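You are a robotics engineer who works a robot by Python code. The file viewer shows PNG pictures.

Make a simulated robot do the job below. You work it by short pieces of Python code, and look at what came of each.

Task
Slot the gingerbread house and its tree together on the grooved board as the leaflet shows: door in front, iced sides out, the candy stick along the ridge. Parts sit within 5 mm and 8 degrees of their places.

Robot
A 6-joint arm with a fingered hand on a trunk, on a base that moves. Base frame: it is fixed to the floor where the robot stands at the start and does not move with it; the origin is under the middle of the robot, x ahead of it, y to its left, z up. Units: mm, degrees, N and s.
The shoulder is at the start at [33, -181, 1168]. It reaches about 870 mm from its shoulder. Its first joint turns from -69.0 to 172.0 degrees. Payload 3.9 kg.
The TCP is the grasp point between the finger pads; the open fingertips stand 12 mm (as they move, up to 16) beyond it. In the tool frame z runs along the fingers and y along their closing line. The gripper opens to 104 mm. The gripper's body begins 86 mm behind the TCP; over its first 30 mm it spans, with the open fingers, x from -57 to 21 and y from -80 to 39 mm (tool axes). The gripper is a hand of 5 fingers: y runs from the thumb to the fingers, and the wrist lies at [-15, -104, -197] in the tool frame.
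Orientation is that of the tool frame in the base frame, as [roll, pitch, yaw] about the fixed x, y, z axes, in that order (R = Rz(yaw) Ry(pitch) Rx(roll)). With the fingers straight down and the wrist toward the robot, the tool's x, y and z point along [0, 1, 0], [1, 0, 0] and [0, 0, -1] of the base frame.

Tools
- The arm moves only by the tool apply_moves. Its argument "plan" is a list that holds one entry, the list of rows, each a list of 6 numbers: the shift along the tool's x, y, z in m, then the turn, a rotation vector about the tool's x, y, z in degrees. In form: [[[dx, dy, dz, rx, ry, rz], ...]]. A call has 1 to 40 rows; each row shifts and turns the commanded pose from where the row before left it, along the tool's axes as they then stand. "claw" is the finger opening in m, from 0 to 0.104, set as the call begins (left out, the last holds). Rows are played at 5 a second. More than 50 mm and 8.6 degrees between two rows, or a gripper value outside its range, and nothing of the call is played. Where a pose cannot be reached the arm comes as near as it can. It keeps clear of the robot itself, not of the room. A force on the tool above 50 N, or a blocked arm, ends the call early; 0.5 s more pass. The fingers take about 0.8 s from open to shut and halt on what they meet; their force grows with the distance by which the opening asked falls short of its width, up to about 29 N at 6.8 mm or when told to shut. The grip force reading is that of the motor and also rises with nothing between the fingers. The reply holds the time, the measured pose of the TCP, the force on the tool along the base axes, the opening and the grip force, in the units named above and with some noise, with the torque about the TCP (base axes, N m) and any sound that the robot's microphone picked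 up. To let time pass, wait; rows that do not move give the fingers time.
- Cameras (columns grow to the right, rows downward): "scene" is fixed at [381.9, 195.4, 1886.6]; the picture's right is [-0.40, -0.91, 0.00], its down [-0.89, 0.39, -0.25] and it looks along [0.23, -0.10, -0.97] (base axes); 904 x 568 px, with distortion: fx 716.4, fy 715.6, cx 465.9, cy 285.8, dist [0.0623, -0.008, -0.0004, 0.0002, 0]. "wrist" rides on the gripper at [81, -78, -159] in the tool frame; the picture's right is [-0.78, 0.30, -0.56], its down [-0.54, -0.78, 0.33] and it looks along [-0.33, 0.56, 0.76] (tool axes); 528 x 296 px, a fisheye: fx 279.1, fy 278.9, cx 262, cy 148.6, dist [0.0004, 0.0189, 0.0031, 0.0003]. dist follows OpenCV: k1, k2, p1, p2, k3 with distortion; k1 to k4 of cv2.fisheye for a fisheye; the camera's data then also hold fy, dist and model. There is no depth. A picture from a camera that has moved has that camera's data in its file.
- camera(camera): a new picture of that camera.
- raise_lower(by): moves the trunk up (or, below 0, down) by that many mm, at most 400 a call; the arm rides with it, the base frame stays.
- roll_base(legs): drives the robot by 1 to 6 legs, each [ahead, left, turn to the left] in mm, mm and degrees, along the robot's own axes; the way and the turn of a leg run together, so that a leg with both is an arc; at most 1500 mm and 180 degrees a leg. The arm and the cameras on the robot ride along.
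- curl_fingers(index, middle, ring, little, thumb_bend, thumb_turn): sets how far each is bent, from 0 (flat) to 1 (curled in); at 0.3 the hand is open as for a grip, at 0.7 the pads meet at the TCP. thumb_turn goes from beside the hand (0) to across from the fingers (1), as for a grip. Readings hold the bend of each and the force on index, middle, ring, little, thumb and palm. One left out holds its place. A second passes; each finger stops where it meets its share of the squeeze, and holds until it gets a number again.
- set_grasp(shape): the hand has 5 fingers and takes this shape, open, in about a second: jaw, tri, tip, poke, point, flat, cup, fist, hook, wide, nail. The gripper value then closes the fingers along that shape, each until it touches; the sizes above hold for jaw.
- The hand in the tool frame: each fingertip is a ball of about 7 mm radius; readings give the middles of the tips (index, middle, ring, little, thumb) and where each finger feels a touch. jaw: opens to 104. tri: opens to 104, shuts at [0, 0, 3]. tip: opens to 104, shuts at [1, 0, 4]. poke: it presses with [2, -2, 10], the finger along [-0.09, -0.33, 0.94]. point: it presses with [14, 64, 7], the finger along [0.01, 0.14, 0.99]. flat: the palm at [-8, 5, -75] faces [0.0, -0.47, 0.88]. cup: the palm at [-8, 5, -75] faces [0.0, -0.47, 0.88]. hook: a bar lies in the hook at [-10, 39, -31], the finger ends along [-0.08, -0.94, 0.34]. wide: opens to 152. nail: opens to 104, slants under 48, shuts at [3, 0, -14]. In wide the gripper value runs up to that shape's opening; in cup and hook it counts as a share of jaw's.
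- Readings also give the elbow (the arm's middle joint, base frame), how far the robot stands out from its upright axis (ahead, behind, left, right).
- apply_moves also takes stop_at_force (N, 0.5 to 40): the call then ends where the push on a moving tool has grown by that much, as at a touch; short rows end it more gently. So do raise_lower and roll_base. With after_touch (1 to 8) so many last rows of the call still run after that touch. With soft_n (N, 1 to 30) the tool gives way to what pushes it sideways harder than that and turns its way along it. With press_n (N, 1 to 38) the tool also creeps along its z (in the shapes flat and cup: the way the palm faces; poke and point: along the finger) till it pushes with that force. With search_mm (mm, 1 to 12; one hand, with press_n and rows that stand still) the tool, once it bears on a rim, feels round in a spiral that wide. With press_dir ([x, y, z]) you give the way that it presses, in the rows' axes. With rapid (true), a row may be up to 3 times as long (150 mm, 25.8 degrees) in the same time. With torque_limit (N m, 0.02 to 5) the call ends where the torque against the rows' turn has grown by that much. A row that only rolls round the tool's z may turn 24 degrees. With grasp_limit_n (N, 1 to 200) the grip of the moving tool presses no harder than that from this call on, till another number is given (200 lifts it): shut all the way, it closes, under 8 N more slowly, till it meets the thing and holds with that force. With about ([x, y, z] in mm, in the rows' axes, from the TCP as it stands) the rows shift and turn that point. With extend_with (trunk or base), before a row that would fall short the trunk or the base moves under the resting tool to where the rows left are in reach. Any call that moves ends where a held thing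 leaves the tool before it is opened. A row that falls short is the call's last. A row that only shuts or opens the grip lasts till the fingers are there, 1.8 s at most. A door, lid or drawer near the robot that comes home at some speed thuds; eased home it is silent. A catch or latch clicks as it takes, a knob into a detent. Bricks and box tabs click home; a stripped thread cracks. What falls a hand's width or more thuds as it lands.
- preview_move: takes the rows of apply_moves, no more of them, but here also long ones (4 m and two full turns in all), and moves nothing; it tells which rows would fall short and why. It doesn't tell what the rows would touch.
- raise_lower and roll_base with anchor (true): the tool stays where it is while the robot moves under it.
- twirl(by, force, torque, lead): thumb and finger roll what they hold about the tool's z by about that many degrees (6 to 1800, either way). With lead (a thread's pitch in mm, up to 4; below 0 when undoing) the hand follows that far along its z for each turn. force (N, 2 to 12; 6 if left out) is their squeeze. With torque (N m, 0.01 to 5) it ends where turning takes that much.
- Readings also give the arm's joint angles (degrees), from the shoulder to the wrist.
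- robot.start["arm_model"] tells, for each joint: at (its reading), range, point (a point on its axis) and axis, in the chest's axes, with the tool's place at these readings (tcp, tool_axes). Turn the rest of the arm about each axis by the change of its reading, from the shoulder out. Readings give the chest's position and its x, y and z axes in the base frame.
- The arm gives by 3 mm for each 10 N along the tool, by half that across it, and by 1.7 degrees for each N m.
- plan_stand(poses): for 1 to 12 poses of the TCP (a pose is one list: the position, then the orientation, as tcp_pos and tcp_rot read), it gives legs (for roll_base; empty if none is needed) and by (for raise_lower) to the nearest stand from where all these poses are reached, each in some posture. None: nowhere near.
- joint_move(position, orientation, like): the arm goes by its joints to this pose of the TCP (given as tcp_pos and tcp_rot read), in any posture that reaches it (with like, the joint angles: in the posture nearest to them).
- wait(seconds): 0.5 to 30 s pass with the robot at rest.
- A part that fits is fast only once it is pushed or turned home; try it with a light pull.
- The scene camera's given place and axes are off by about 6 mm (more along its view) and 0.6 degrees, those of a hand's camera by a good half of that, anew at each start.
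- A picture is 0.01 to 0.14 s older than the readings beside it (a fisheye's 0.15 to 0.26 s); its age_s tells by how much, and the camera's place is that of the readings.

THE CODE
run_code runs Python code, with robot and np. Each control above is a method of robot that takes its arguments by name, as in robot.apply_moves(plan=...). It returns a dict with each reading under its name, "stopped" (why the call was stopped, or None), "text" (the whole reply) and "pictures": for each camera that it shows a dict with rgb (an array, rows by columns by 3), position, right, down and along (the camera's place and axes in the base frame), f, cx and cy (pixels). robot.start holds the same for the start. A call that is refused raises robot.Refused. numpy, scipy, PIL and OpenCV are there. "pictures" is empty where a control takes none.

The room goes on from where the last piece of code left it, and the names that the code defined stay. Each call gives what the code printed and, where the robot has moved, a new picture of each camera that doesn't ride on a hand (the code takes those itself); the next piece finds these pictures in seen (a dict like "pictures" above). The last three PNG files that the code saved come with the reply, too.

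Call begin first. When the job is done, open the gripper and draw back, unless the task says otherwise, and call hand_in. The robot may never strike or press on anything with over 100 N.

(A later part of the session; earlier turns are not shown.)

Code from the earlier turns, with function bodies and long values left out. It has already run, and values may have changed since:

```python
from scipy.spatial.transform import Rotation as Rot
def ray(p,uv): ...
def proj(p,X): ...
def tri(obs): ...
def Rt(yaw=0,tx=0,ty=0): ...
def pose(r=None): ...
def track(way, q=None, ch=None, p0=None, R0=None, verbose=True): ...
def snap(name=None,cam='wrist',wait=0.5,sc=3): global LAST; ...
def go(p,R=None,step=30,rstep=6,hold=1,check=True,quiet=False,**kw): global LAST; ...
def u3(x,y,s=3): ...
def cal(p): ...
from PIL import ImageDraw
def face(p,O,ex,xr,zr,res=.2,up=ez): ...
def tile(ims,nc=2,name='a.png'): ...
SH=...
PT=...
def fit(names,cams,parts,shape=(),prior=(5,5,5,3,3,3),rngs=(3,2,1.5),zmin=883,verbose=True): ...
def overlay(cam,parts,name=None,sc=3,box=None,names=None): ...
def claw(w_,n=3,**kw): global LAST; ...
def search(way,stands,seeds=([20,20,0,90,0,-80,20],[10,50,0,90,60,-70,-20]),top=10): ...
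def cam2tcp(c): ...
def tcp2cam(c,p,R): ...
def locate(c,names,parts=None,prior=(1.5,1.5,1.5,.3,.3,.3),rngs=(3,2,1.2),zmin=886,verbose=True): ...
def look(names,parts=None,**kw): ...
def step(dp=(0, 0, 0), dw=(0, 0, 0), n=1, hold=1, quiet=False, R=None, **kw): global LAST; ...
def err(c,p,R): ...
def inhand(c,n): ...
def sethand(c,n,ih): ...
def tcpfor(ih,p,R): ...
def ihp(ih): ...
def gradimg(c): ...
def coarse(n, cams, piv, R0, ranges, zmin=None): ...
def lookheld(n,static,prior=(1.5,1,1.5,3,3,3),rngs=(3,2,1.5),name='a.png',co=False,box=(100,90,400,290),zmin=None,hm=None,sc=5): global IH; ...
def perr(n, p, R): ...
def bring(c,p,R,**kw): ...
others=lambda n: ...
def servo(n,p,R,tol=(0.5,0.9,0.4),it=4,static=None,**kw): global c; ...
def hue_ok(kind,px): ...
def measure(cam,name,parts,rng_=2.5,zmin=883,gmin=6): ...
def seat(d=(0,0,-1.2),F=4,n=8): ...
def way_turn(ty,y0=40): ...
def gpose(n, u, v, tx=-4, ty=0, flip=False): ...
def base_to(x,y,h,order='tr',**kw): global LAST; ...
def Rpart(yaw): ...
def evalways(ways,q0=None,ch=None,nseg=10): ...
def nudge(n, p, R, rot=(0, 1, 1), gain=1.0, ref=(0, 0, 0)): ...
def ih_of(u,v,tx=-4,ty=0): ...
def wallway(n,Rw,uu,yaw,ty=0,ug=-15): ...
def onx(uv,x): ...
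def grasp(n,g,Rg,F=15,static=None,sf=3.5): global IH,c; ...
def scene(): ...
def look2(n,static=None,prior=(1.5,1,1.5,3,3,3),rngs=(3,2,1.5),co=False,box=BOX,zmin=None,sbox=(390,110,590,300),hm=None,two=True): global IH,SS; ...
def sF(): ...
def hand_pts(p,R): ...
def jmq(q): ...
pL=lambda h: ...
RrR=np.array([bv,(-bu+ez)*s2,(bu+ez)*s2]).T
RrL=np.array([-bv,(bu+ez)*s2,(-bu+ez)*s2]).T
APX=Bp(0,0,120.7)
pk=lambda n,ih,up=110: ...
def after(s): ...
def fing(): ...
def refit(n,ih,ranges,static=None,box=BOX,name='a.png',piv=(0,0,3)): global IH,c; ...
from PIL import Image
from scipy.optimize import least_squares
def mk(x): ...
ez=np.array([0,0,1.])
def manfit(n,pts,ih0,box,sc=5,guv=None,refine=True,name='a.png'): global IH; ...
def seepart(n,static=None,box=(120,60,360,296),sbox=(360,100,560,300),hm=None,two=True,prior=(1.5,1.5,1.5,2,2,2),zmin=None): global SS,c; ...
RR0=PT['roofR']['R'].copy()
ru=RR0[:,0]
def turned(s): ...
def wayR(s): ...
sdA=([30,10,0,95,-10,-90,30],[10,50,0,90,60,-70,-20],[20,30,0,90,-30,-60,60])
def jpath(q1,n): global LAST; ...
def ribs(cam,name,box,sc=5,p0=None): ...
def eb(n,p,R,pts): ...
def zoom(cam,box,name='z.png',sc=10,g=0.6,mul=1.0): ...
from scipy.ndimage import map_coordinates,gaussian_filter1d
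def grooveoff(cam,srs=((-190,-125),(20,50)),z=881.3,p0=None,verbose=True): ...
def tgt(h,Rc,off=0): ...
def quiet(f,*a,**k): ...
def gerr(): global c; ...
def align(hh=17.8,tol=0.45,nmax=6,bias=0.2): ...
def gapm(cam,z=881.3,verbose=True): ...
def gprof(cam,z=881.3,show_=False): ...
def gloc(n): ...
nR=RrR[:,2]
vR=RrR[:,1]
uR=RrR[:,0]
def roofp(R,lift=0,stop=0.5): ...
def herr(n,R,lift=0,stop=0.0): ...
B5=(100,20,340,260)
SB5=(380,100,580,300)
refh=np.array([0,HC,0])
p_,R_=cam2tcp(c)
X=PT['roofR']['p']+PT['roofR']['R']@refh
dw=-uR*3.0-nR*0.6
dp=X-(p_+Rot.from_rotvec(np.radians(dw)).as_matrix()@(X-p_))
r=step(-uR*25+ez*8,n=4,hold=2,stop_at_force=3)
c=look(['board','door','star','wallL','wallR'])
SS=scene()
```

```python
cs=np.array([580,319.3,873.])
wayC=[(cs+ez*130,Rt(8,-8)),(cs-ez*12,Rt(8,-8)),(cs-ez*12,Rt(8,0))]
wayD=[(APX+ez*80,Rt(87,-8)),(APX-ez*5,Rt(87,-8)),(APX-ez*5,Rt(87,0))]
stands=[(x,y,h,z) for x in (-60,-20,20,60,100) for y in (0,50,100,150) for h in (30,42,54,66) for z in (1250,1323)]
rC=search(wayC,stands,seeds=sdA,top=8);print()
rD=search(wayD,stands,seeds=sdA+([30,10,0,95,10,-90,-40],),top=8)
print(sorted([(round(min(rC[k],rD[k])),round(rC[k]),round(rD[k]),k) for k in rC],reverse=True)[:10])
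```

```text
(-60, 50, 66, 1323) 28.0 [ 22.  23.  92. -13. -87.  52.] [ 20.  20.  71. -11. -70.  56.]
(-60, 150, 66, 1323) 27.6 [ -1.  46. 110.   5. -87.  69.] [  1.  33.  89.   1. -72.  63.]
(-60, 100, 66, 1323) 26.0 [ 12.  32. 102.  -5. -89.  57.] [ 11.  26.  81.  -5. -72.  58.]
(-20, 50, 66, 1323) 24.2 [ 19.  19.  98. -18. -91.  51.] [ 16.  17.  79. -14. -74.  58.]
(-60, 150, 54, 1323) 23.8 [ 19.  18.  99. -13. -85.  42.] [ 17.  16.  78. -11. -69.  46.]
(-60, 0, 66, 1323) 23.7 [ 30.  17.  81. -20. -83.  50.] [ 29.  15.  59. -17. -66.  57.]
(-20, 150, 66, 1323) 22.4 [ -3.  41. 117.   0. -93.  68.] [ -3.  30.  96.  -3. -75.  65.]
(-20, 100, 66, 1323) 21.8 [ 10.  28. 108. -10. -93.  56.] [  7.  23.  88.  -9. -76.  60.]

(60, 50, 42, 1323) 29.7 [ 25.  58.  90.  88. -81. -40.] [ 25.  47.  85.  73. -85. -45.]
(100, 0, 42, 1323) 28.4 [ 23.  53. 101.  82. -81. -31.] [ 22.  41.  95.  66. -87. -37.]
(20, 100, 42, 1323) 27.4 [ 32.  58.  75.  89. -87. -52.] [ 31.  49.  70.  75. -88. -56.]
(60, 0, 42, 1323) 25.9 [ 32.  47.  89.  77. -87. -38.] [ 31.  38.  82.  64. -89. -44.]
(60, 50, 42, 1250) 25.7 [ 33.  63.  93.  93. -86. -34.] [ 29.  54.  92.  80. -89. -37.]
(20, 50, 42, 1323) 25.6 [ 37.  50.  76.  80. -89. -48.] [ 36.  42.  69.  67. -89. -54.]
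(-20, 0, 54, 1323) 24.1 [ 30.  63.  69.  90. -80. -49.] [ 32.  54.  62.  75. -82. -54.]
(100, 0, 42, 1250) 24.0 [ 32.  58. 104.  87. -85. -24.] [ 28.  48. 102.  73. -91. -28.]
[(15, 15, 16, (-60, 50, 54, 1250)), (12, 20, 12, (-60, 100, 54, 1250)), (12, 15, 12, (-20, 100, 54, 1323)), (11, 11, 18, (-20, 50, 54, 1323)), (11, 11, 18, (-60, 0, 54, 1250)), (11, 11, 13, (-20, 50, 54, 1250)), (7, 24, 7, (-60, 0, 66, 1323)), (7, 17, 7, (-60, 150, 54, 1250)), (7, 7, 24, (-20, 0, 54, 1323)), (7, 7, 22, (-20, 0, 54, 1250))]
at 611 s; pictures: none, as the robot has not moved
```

```python
pr,Rr=pose()
go([600,10,1110],Rr,step=25,hold=0,quiet=True)
go([590,-30,1150],Rt(-12,-15,0),step=20,rstep=5,hold=1)
base_to(-60,100,60,order='tr')
track([(cs+ez*130+[-20,0,0],Rt(8,-8)),(cs-ez*12,Rt(8,-8))])
LAST=robot.set_grasp(shape='nail');fing()
claw(22,n=4)
go(cs+ez*130+[-20,0,0],Rt(8,-8),step=25,hold=2)
c=cal(snap('w.png'));cA=c
```

```text
{'clock': 620.1, 'stopped': None, 'tcp_pos': [589.4, -31.0, 1149.5], 'tcp_rot': [165.0, 0.0, 78.1], 'contact_force': [-0.5, -0.1, -0.4], 'gripper_width': 14.8, 'grip_force': 0.1, 'joint angles': [28.7, 23.5, 0.0, 113.2, -15.8, -104.6, 38.0]}
{'stopped': None, 'tcp_pos': [556.1, 299.1, 1149.5], 'tcp_rot': [164.9, 0.0, 98.6], 'robot x, y, heading': [-63.3, 98.7, 60.5], 'chest position': [-74.0, 72.1, 1324.0], 'joint angles': [28.8, 23.3, 0.0, 113.2, -16.1, -104.6, 37.8], 'contact_force': [0.0, 0.5, -0.2]}
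[ 560.   319.3 1003. ] margin 14 err 0.0 [ 19.  20.  99. -15. -88.  47.]
[580.  319.3 861. ] margin 32 err 0.0 [ 15.  17.  76. -20. -63.  57.]
[[0.4, 58.2, 3.0], [-8.6, -4.5, -43.7], [-25.4, -7.3, -56.2], [-37.0, -7.7, -60.9], [-0.1, -59.2, 1.7]] [0.0, 0.1, 0.1, 0.1, 0.0, 0.0] None 0.1
w 21.6 F 0.0 [0.1, 0.0, 0.1, 0.1, 0.1, 0.0] [[2.2, 19.0, -12.6], [-9.4, -3.7, -47.3], [-24.8, -7.2, -55.5], [-37.0, -7.7, -60.9], [2.3, -17.8, -14.1]] [-0.2, 0.0, 0.3] None
{'clock': 628.4, 'stopped': None, 'tcp_pos': [561.3, 319.8, 1003.0], 'tcp_rot': [172.0, 0.4, 97.7], 'contact_force': [-0.2, -0.4, -0.3], 'gripper_width': 21.6, 'grip_force': 0.1, 'joint angles': [19.4, 19.0, 0.0, 98.8, -15.8, -88.6, 46.9]}
at 629 s; pictures: scene, w.png
```

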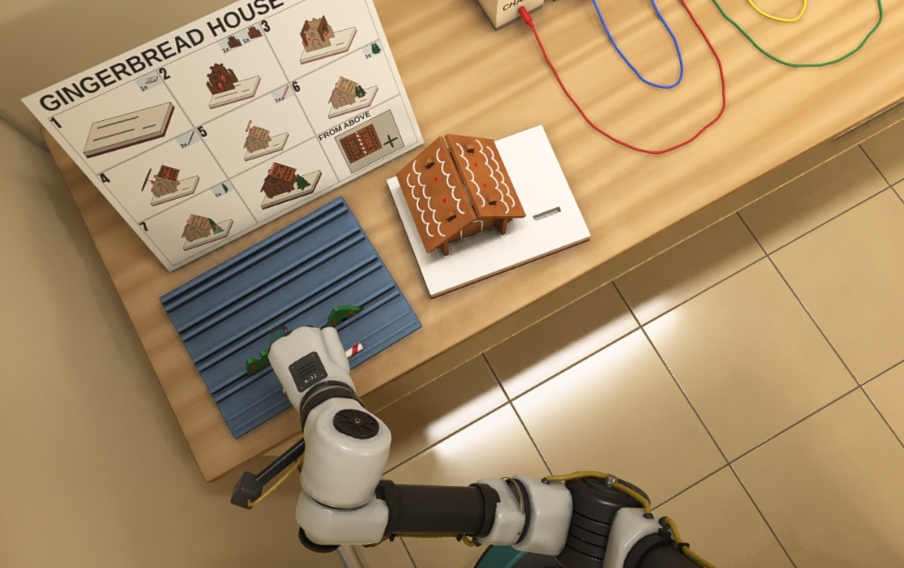

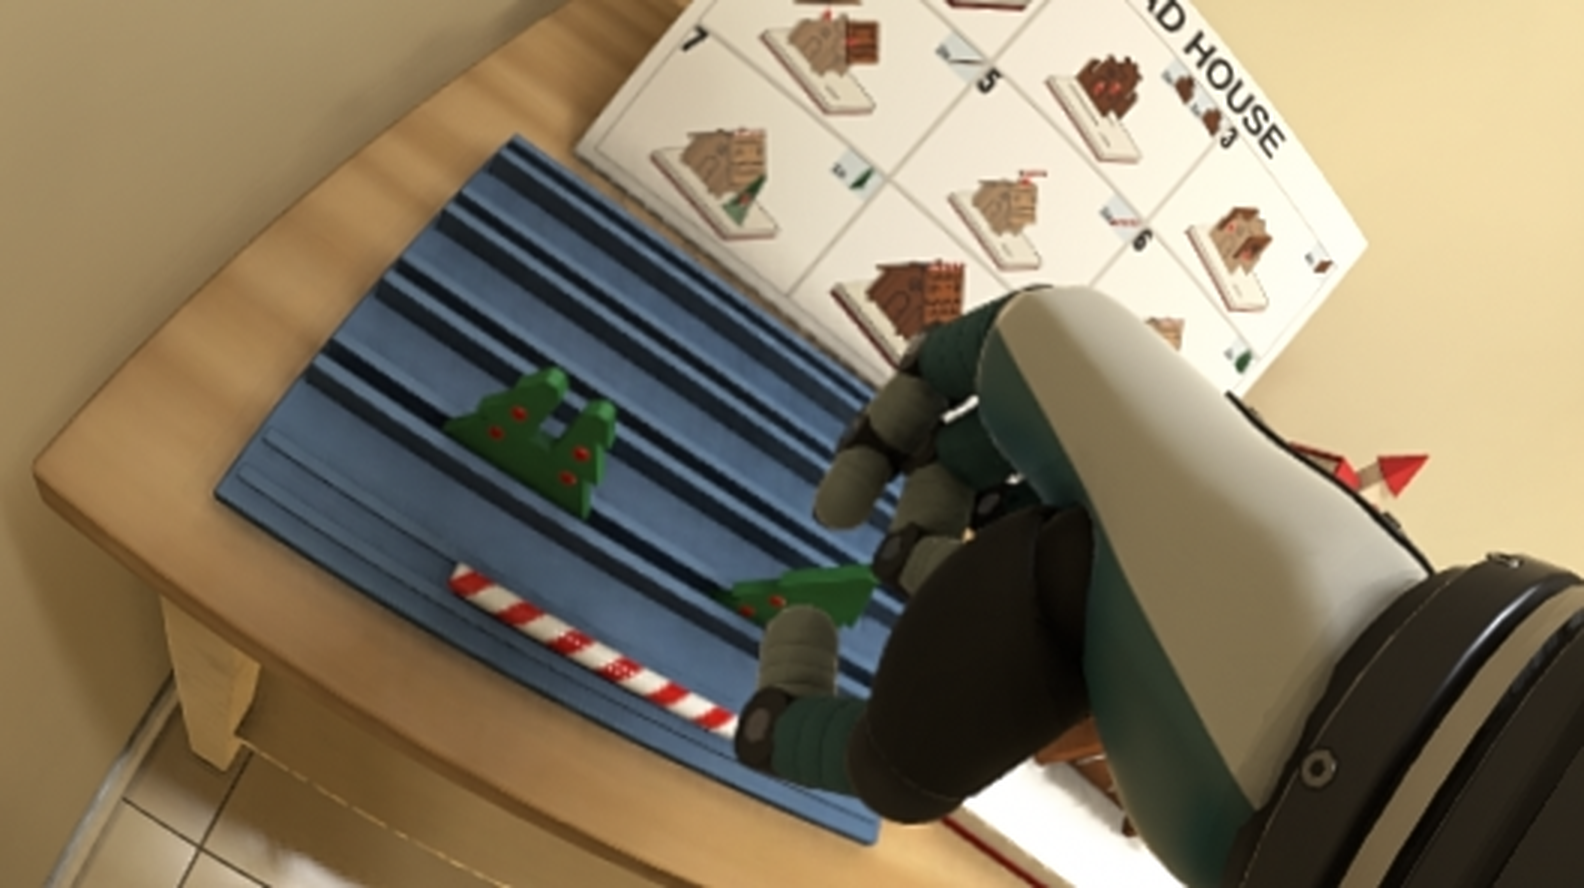

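```python
p_,R_=cam2tcp(c)
for nm,uv,x in (('mid joint',(895,555),-2),('index tip',(840,505),2),('thumb tip',(798,630),2),('ring joint',(990,500),-18),('idx PIP',(915,355),12),('idx DIP',(858,430),10)):
    d=R_.T@np.ravel(ray(c,u3(*uv)));o=R_.T@(c['position']-p_);print(nm,o+d*(x-o[0])/d[0])
go(cs+ez*95+[-15,-35,0],Rt(8,-8),step=20,hold=2)
c=cal(snap('w.png'));cB=c;zoom(c,(100,130,300,280),sc=7,g=0.8);fing()
```

```text
mid joint [ -2.     0.49 -32.75]
index tip [  2.    18.12 -11.02]
thumb tip [  2.   -15.   -10.92]
ring joint [-18.    21.94 -39.87]
idx PIP [ 12.    42.18 -40.69]
idx DIP [ 10.    30.12 -22.61]
{'clock': 630.1, 'stopped': None, 'tcp_pos': [564.9, 283.7, 966.6], 'tcp_rot': [171.9, -0.1, 98.3], 'contact_force': [0.2, -0.5, -0.5], 'gripper_width': 21.6, 'grip_force': 0.1, 'joint angles': [10.4, 24.6, 0.0, 101.6, -10.9, -83.5, 52.3]}
[[2.2, 19.0, -12.6], [-9.4, -3.7, -47.3], [-24.8, -7.2, -55.5], [-37.0, -7.7, -60.9], [2.3, -17.8, -14.1]] [0.0, 0.0, 0.0, 0.0, 0.0, 0.1] None 0.2
at 631 s; pictures: scene, w.png, z.png
```

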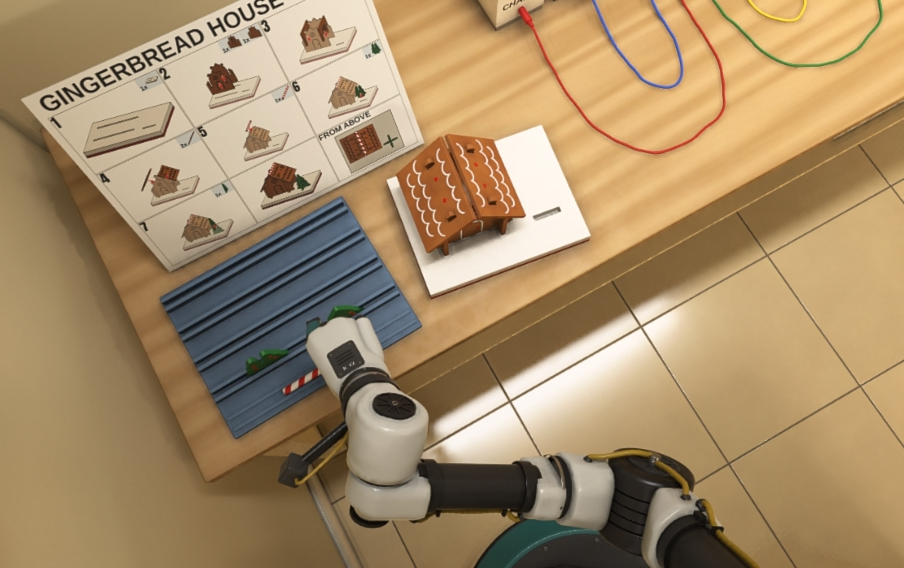

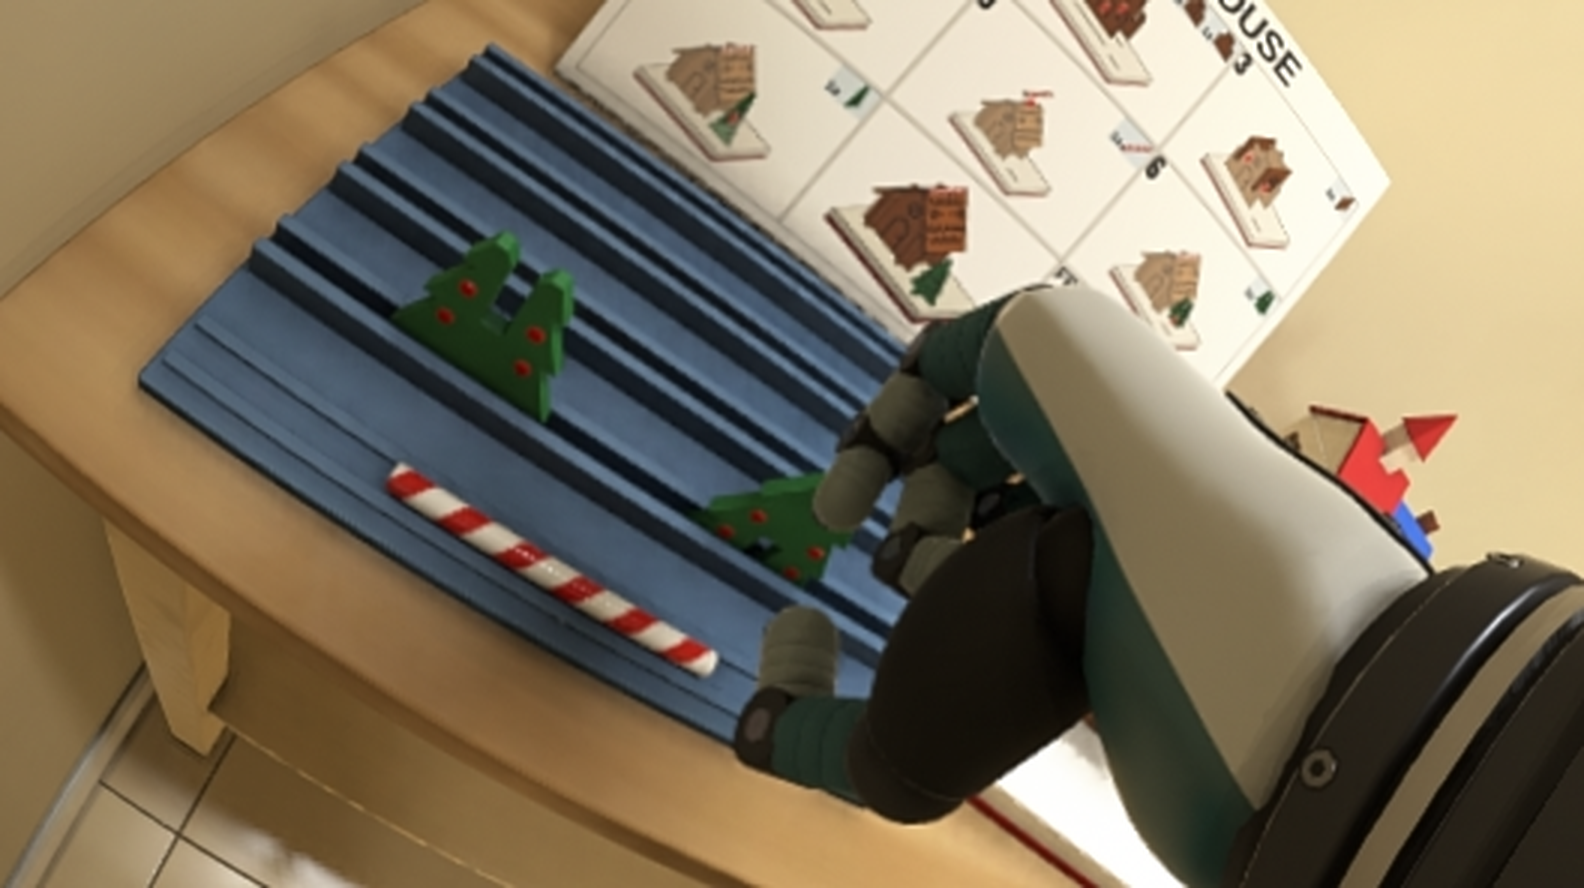

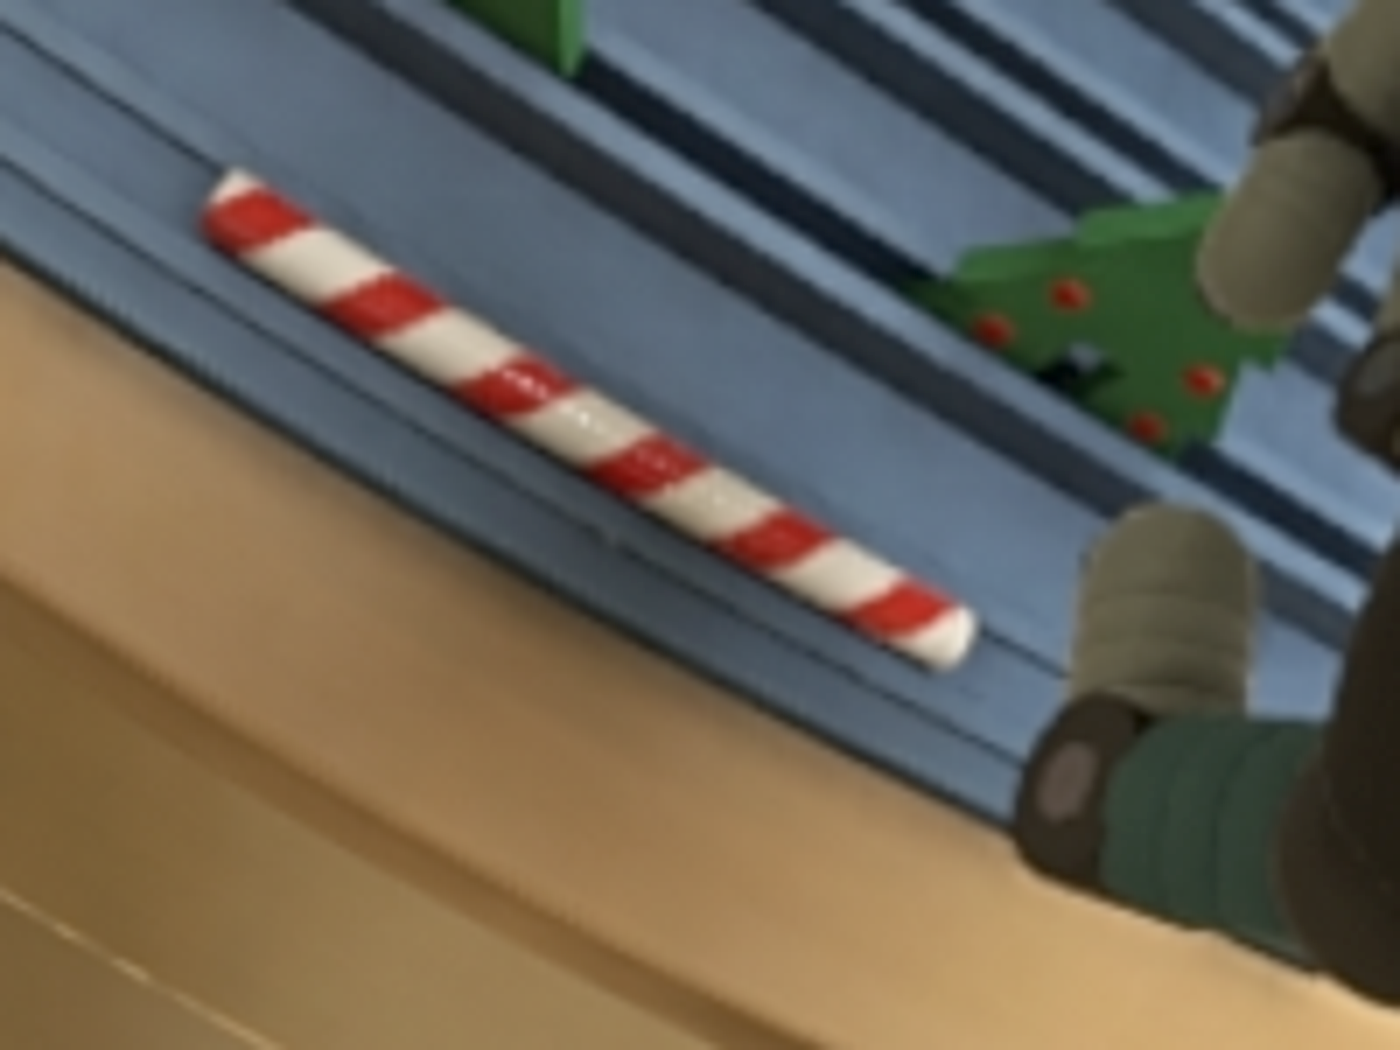

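```python
def stickfit(cams,P0,P1,r0=5.2,fixr=False,fixL=None,verbose=True,zprior=None,chan=lambda I:I[...,0]-0.3*I[...,2],rng=4):
    x=np.r_[P0,P1,r0];x0=x.copy()
    def sil(cam,x,t,sg):
        a,b=x[:3],x[3:6];d=(b-a)/np.linalg.norm(b-a);X=a+np.outer(t,b-a);v=X-cam['position'];m=np.cross(d,v);m/=np.linalg.norm(m,axis=1)[:,None]
        return X+m*sg[:,None]*x[6],X
    for it in range(3):
        M=[]
        for cam in cams:
            t=np.tile(np.linspace(.04,.96,40),2);sg=np.repeat([1.,-1.],40);S,X=sil(cam,x,t,sg);uv=proj(cam,S);nn=uv-proj(cam,X)
            tg=proj(cam,S+(x[3:6]-x[:3])*.01)-uv;tg/=np.linalg.norm(tg,axis=1)[:,None];nn=nn-tg*(nn*tg).sum(1)[:,None];nn/=np.linalg.norm(nn,axis=1)[:,None]
            ts=np.arange(-rng,rng+.01,.2);P=uv[:,None]+ts[None,:,None]*nn[:,None];I=map_coordinates(chan(cam['rgb'].astype(float)),[P[...,1],P[...,0]],order=1,mode='nearest')
            g=-gaussian_filter1d(I,3,axis=1,order=1);k=g.argmax(1);ok=(g.max(1)>2.5)&(k>1)&(k<len(ts)-2)
            M.append((cam,t[ok],sg[ok],(uv+ts[k][:,None]*nn)[ok],nn[ok]))
        def res(x):
            r=[((proj(cam,sil(cam,x,t,sg)[0])-U)*N).sum(1) for cam,t,sg,U,N in M]
            d=(x0[3:6]-x0[:3]);d/=np.linalg.norm(d)
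            r.append([(x[:3]-x0[:3])@d*3,(x[3:6]-x0[3:6])@d*3,(x[6]-r0)*(30 if fixr else .3)]);r.append((x[:6]-x0[:6])*0.2)
            if zprior: r.append([(x[2]-zprior)*5,(x[5]-zprior)*5])
            return np.concatenate(r)
        o=least_squares(res,x,loss='soft_l1',f_scale=0.4);x=o.x
    if verbose: print('stick',x[:3],x[3:6],'r %.2f'%x[6],'n',[len(m[1]) for m in M],'med %.2f'%np.median(np.abs(o.fun)))
    return x
def stickov(cam,x,name,box,sc=6):
    I=Image.fromarray(cam['rgb']).crop(box);I=I.resize((I.size[0]*sc,I.size[1]*sc),Image.LANCZOS);dr=ImageDraw.Draw(I)
    a,b=x[:3],x[3:6];d=(b-a)/np.linalg.norm(b-a);X=a+np.outer(np.linspace(0,1,50),b-a);m=np.cross(d,X-cam['position']);m/=np.linalg.norm(m,axis=1)[:,None]
    e1=np.cross(d,ez);e1/=np.linalg.norm(e1);e2=np.cross(d,e1);th=np.linspace(0,2*np.pi,24)[:,None];ring=(np.cos(th)*e1+np.sin(th)*e2)*x[6]
    for u in (proj(cam,np.r_[X+m*x[6],X-m*x[6],a+ring,b+ring])-box[:2]+.5)*sc-.5: dr.rectangle([u[0]-.8,u[1]-.8,u[0]+.8,u[1]+.8],fill=(0,255,0))
    I.save(name)
STK=stickfit([cB,SS],[571.5,378.8,873],[588.6,259.8,873])
stickov(cB,STK,'a.png',(110,130,260,250),8);stickov(SS,STK,'b.png',(270,330,380,410),10)
print(SH['treeA'],SH['treeB'])
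```

```text
stick [571.58 378.81 872.09] [588.85 259.84 872.06] r 4.64 n [80, 80] med 0.20
{'t': 6} {'t': 6}
at 631 s; pictures: a.png, b.png
```

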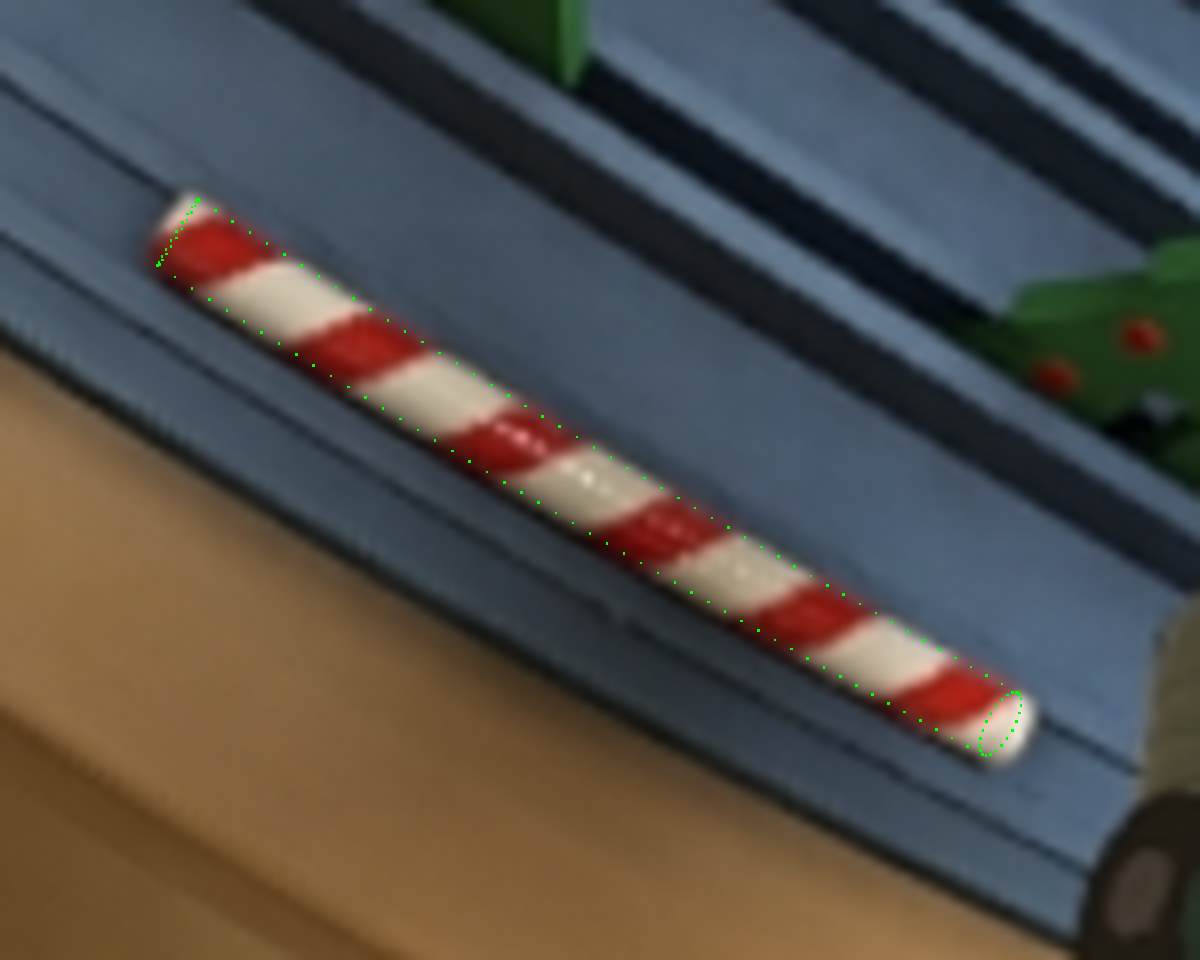

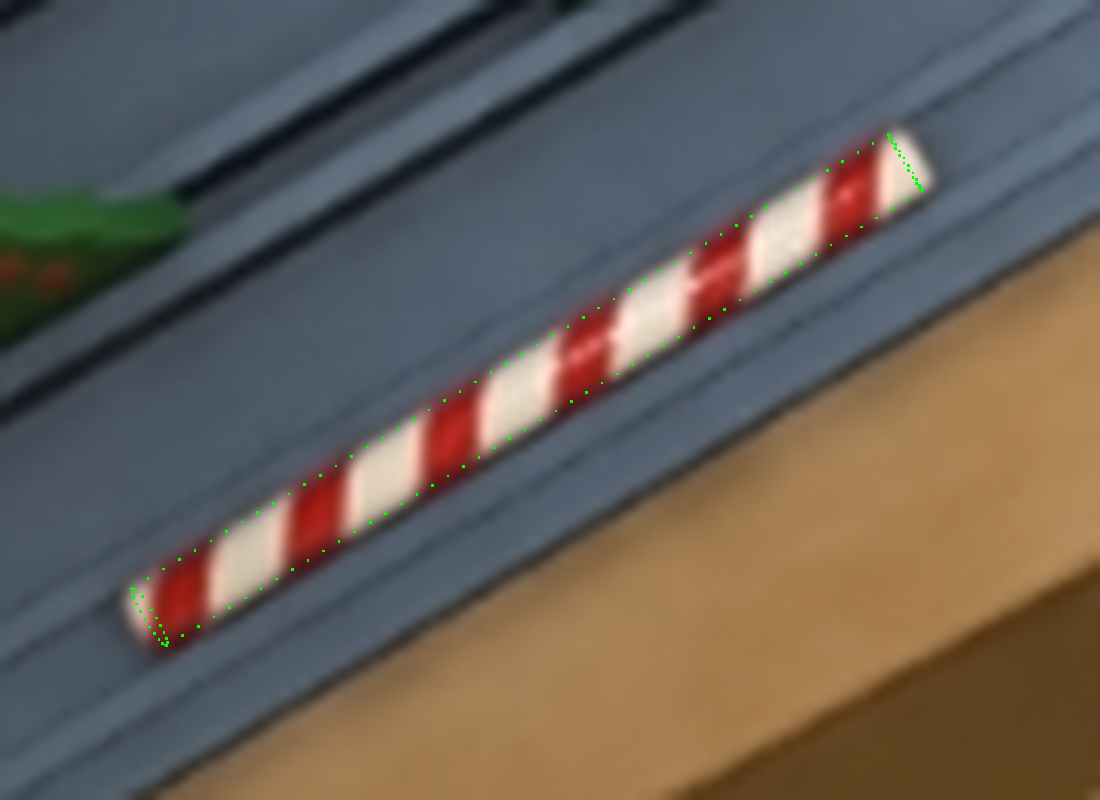

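```python
dS=(STK[3:6]-STK[:3]);dS/=np.linalg.norm(dS);cs=(STK[:3]+STK[3:6])/2;STK=np.r_[cs-dS*61.5,cs+dS*61.5,5.0]
Rs=Rt(8.25,-4);mid=np.array([2.3,0.5,-13.3])
def tcp_for_mid(X,R): return X-R@mid
go(tcp_for_mid(cs+ez*70,Rs),Rs,step=15,hold=0,quiet=True)
r=go(tcp_for_mid(cs+ez*22,Rs),Rs,step=10,hold=2,stop_at_force=3)
c=cal(snap('w.png'))
x=stickfit([c],STK[:3],STK[3:6],r0=4.7,fixr=True,zprior=872)
p_,R_=cam2tcp(c);print('stick mid in tool',R_.T@((x[:3]+x[3:6])/2-p_),'dir',R_.T@(x[3:6]-x[:3])/123);stickov(c,x,'a.png',(160,120,340,280),6);fing()
```

```text
{'clock': 634.7, 'stopped': None, 'tcp_pos': [579.6, 314.7, 881.6], 'tcp_rot': [175.8, 0.0, 98.1], 'contact_force': [-1.0, -0.1, -0.1], 'gripper_width': 21.6, 'grip_force': 0.0, 'joint angles': [15.8, 18.7, 0.0, 81.1, -14.1, -70.7, 53.1]}
stick [571.49 380.2  872.01] [589.1  258.47 872.01] r 4.81 n [59] med 0.20
stick mid in tool [ 3.79  0.87 10.03] dir [-1.  0. -0.]
[[2.2, 19.0, -12.6], [-9.4, -3.7, -47.3], [-24.8, -7.2, -55.5], [-37.0, -7.7, -60.9], [2.3, -17.8, -14.1]] [0.0, 0.0, 0.0, 0.0, 0.0, 0.0] None 0.0
at 635 s; pictures: scene, w.png, a.png
```

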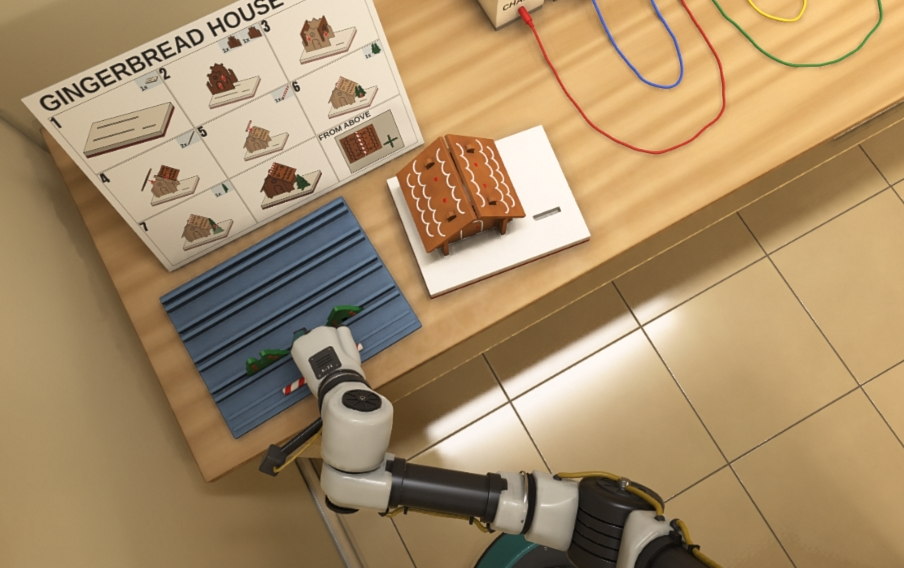

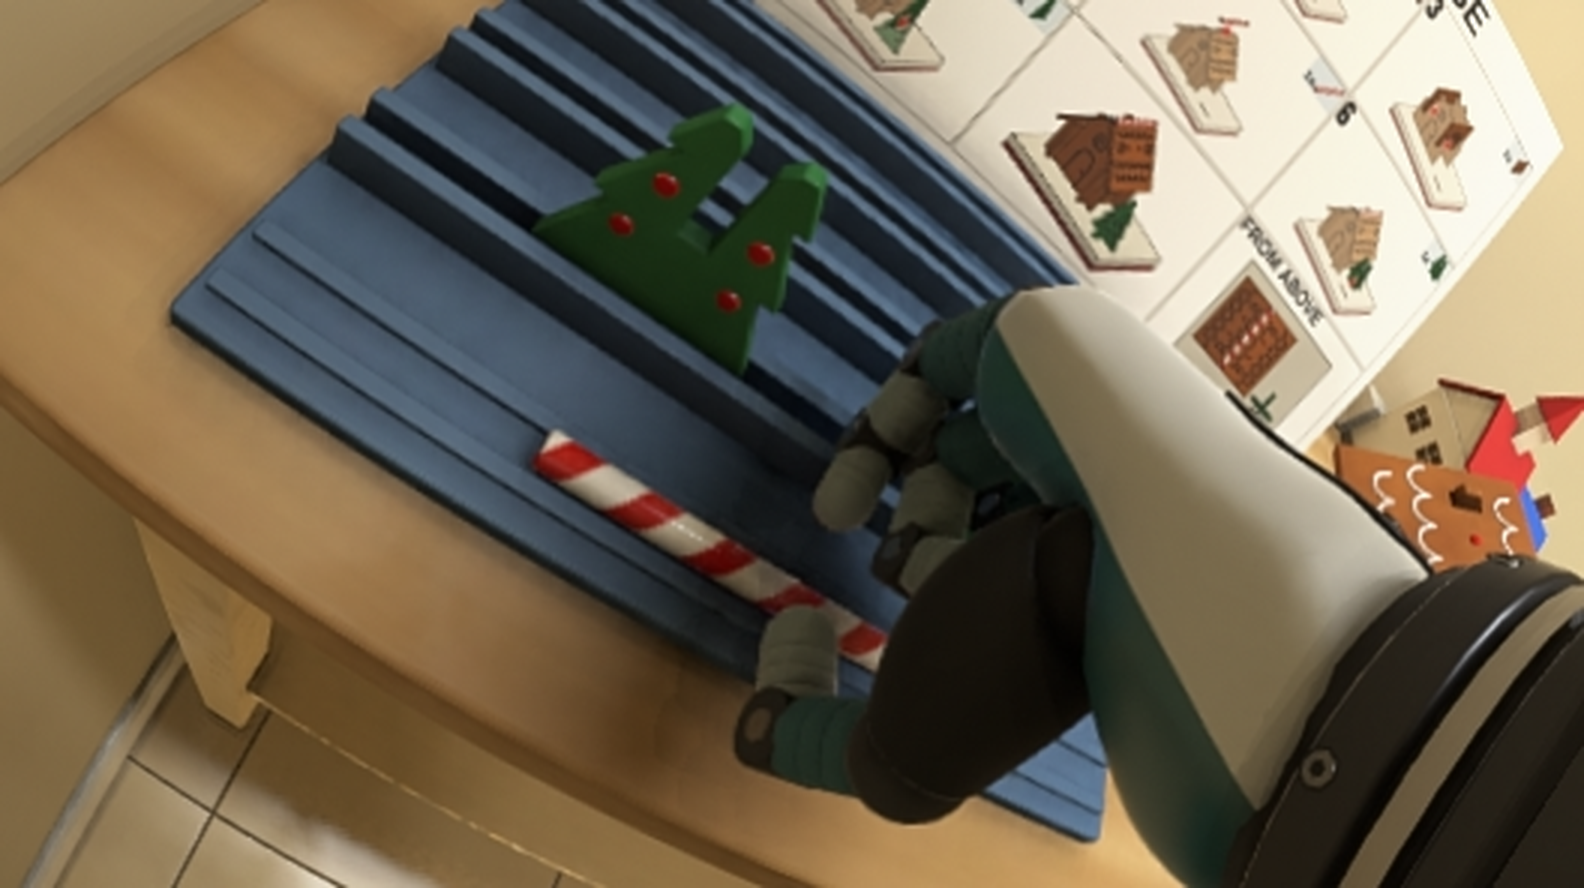

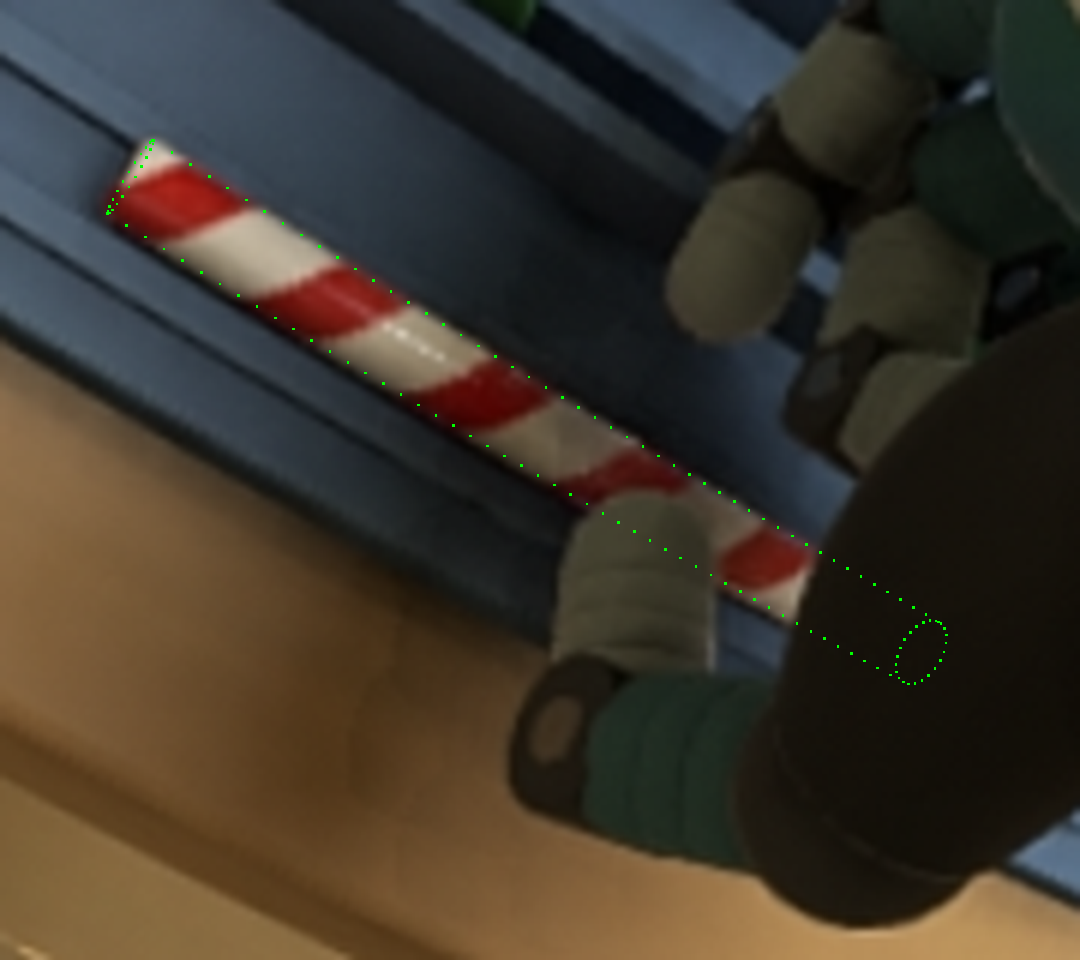

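```python
cC=c
step(R_@[2.0,1.7,0]-ez*10,n=3,hold=1,stop_at_force=2.5)
r=step(-ez*13,n=10,hold=2,stop_at_force=2.5);fing()
c=cal(snap('w.png'))
x=stickfit([c],STK[:3],STK[3:6],r0=4.7,fixr=True,zprior=872)
p_,R_=cam2tcp(c);print('stick mid in tool',R_.T@((x[:3]+x[3:6])/2-p_),'dir',R_.T@(x[3:6]-x[:3])/123);stickov(c,x,'a.png',(160,100,340,280),6)
```

```text
{'stopped': None, 'tcp_pos': [580.7, 318.3, 872.0], 'tcp_rot': [175.8, -0.1, 98.1], 'contact_force': [0.3, 0.6, 0.8], 'mean force': None, 'gripper_width': 21.6, 'grip_force': 0.0}
{'stopped': "stopped in row 4: the force on the tool changed by as much as was asked; the commanded pose now lies on the row's line, as far along as the tool got", 'tcp_pos': [581.1, 315.9, 870.7], 'tcp_rot': [175.8, -0.1, 98.1], 'contact_force': [0.0, 0.4, 0.9], 'mean force': None, 'gripper_width': 22.6, 'grip_force': 0.1}
[[3.2, 17.5, -14.2], [-9.4, -3.7, -47.3], [-24.8, -7.2, -55.5], [-37.0, -7.7, -60.9], [2.3, -17.8, -14.1]] [1.8, 0.1, 0.1, 0.0, 0.1, 0.0] [[-1.2, 35.2, -18.8], None, None, None, None] 0.1
stick [571.26 380.17 872.01] [588.93 258.44 872.01] r 4.82 n [52] med 0.18
stick mid in tool [ 2.77 -0.71 -0.96] dir [-1.  0. -0.]
at 638 s; pictures: scene, w.png, a.png
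```

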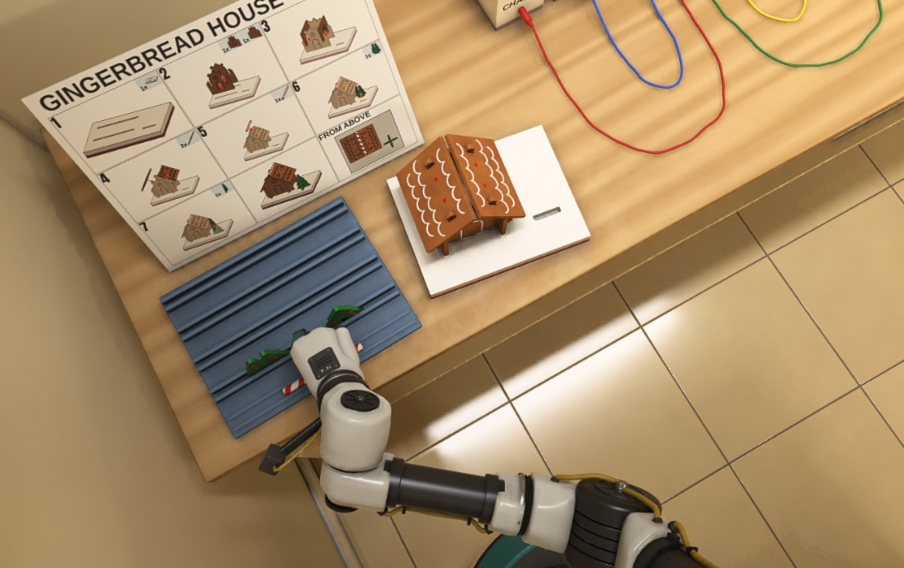

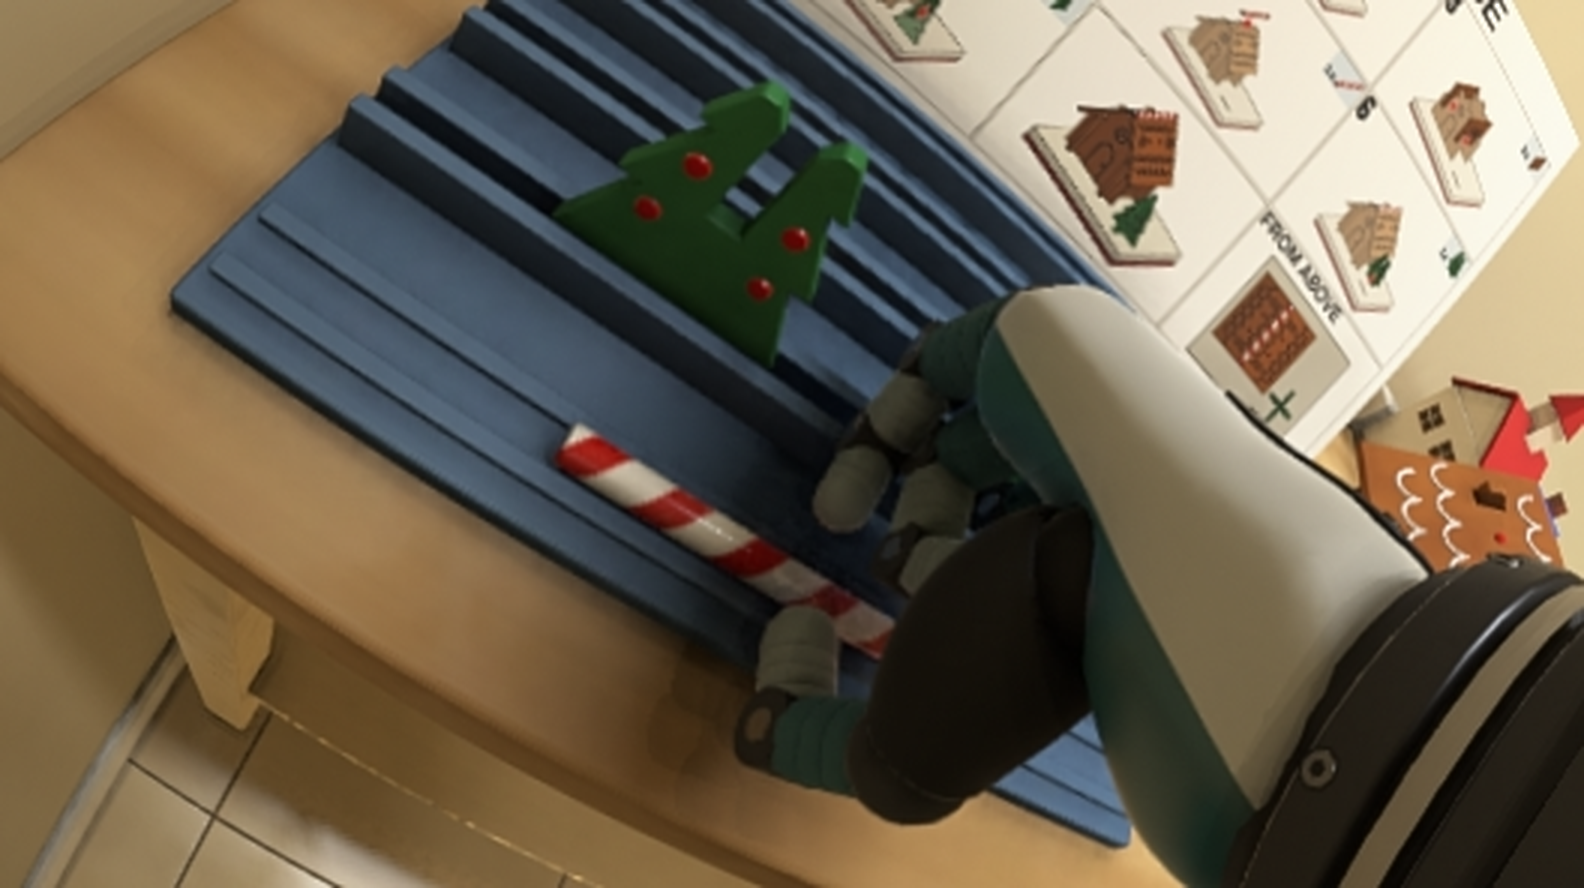

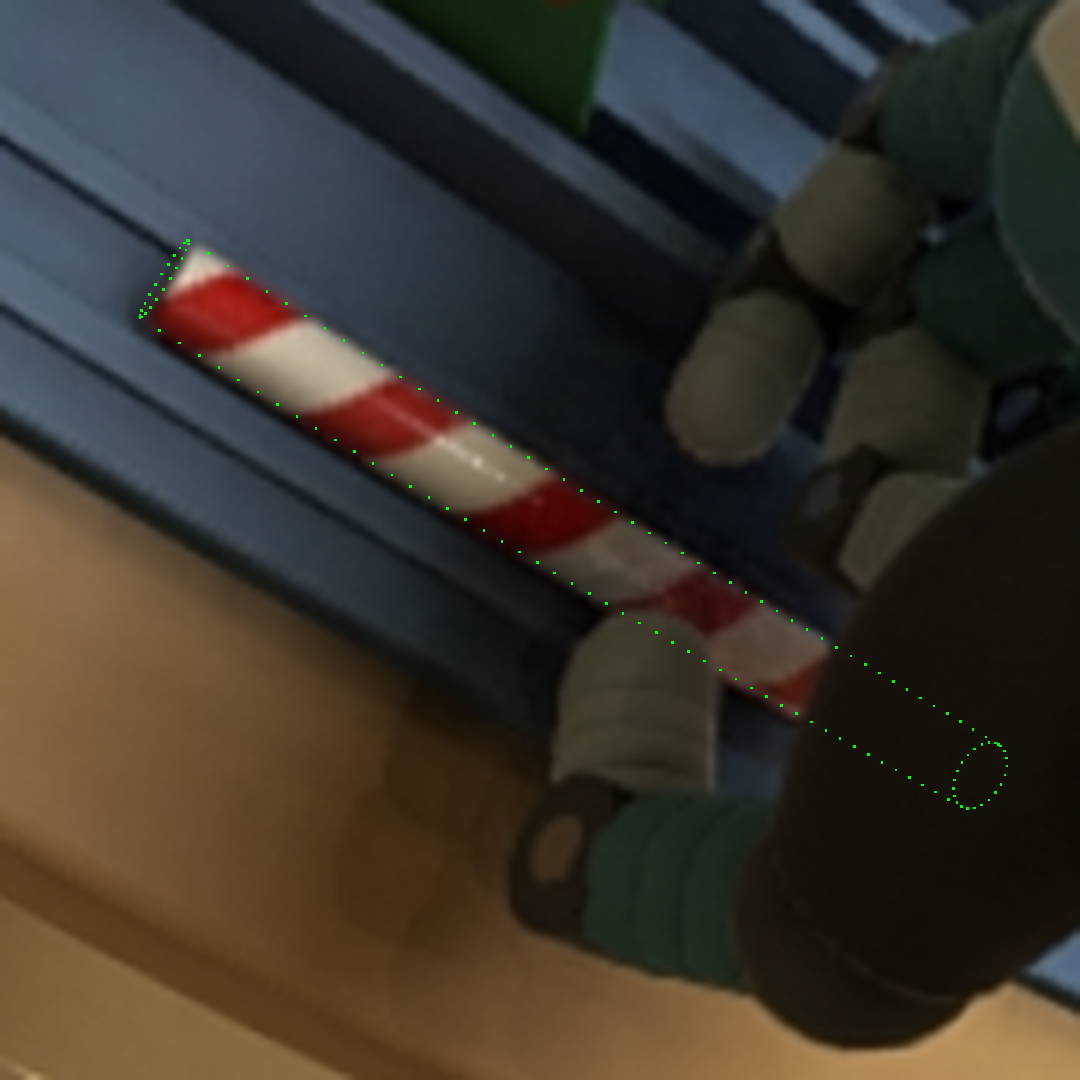

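```python
cD=c
step(ez*3,hold=1)
rn=RR0[:,2]  # toward the robot
def rk(X): return np.array([(X-cs)@ru,(X-cs)@rn,X[2]]).round(1)
# corners of the tall rib's left end and of the rack in three views (3x pixels)
for nm,obs in {'rib top front':[(cD,(349,97)),(cB,(256,242))],'rib bottom front':[(cD,(336,141)),(cB,(249,270))],'rack corner':[(cD,(172,294)),(cB,(140,377))],'low rib':[(cD,(262,215)),(cB,(197,325))],'stick end':[(cD,(567,445)),(cB,(394,475))]}.items():
    X=tri([(cam,u3(*uv)) for cam,uv in obs]);print(nm,X if isinstance(X,tuple) else rk(X))
zoom(cD,(50,10,170,110),'a.png',sc=9,g=0.7)
tile([face(cD,PT['treeA']['p']+rn*3.3,ru,(-45,45),(-5,90),res=.13),face(cC,PT['treeA']['p']+rn*3.3,ru,(-45,45),(-5,90),res=.13)],name='b.png')
```

```text
{'stopped': None, 'tcp_pos': [582.3, 316.5, 871.3], 'tcp_rot': [175.9, -0.1, 98.1], 'contact_force': [-0.7, -0.2, -0.2], 'mean force': None, 'gripper_width': 22.2, 'grip_force': 0.0}
rib top front (array([595.97, 468.65, 881.81]), [array([0.5, 0.3]), array([-0.3, -0.2])])
rib bottom front (array([593.7 , 467.45, 869.45]), [array([0.2, 0.2]), array([-0.2, -0.1])])
rack corner (array([543.65, 467.87, 855.92]), [array([0.1, 0. ]), array([-0.1, -0. ])])
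low rib (array([563.7 , 461.32, 872.66]), [array([-0.1, -0. ]), array([0., 0.])])
stick end (array([569.08, 379.01, 875.9 ]), [array([ 0.1, -0.9]), array([-0.1,  0.6])])
at 639 s; pictures: scene, a.png, b.png
```

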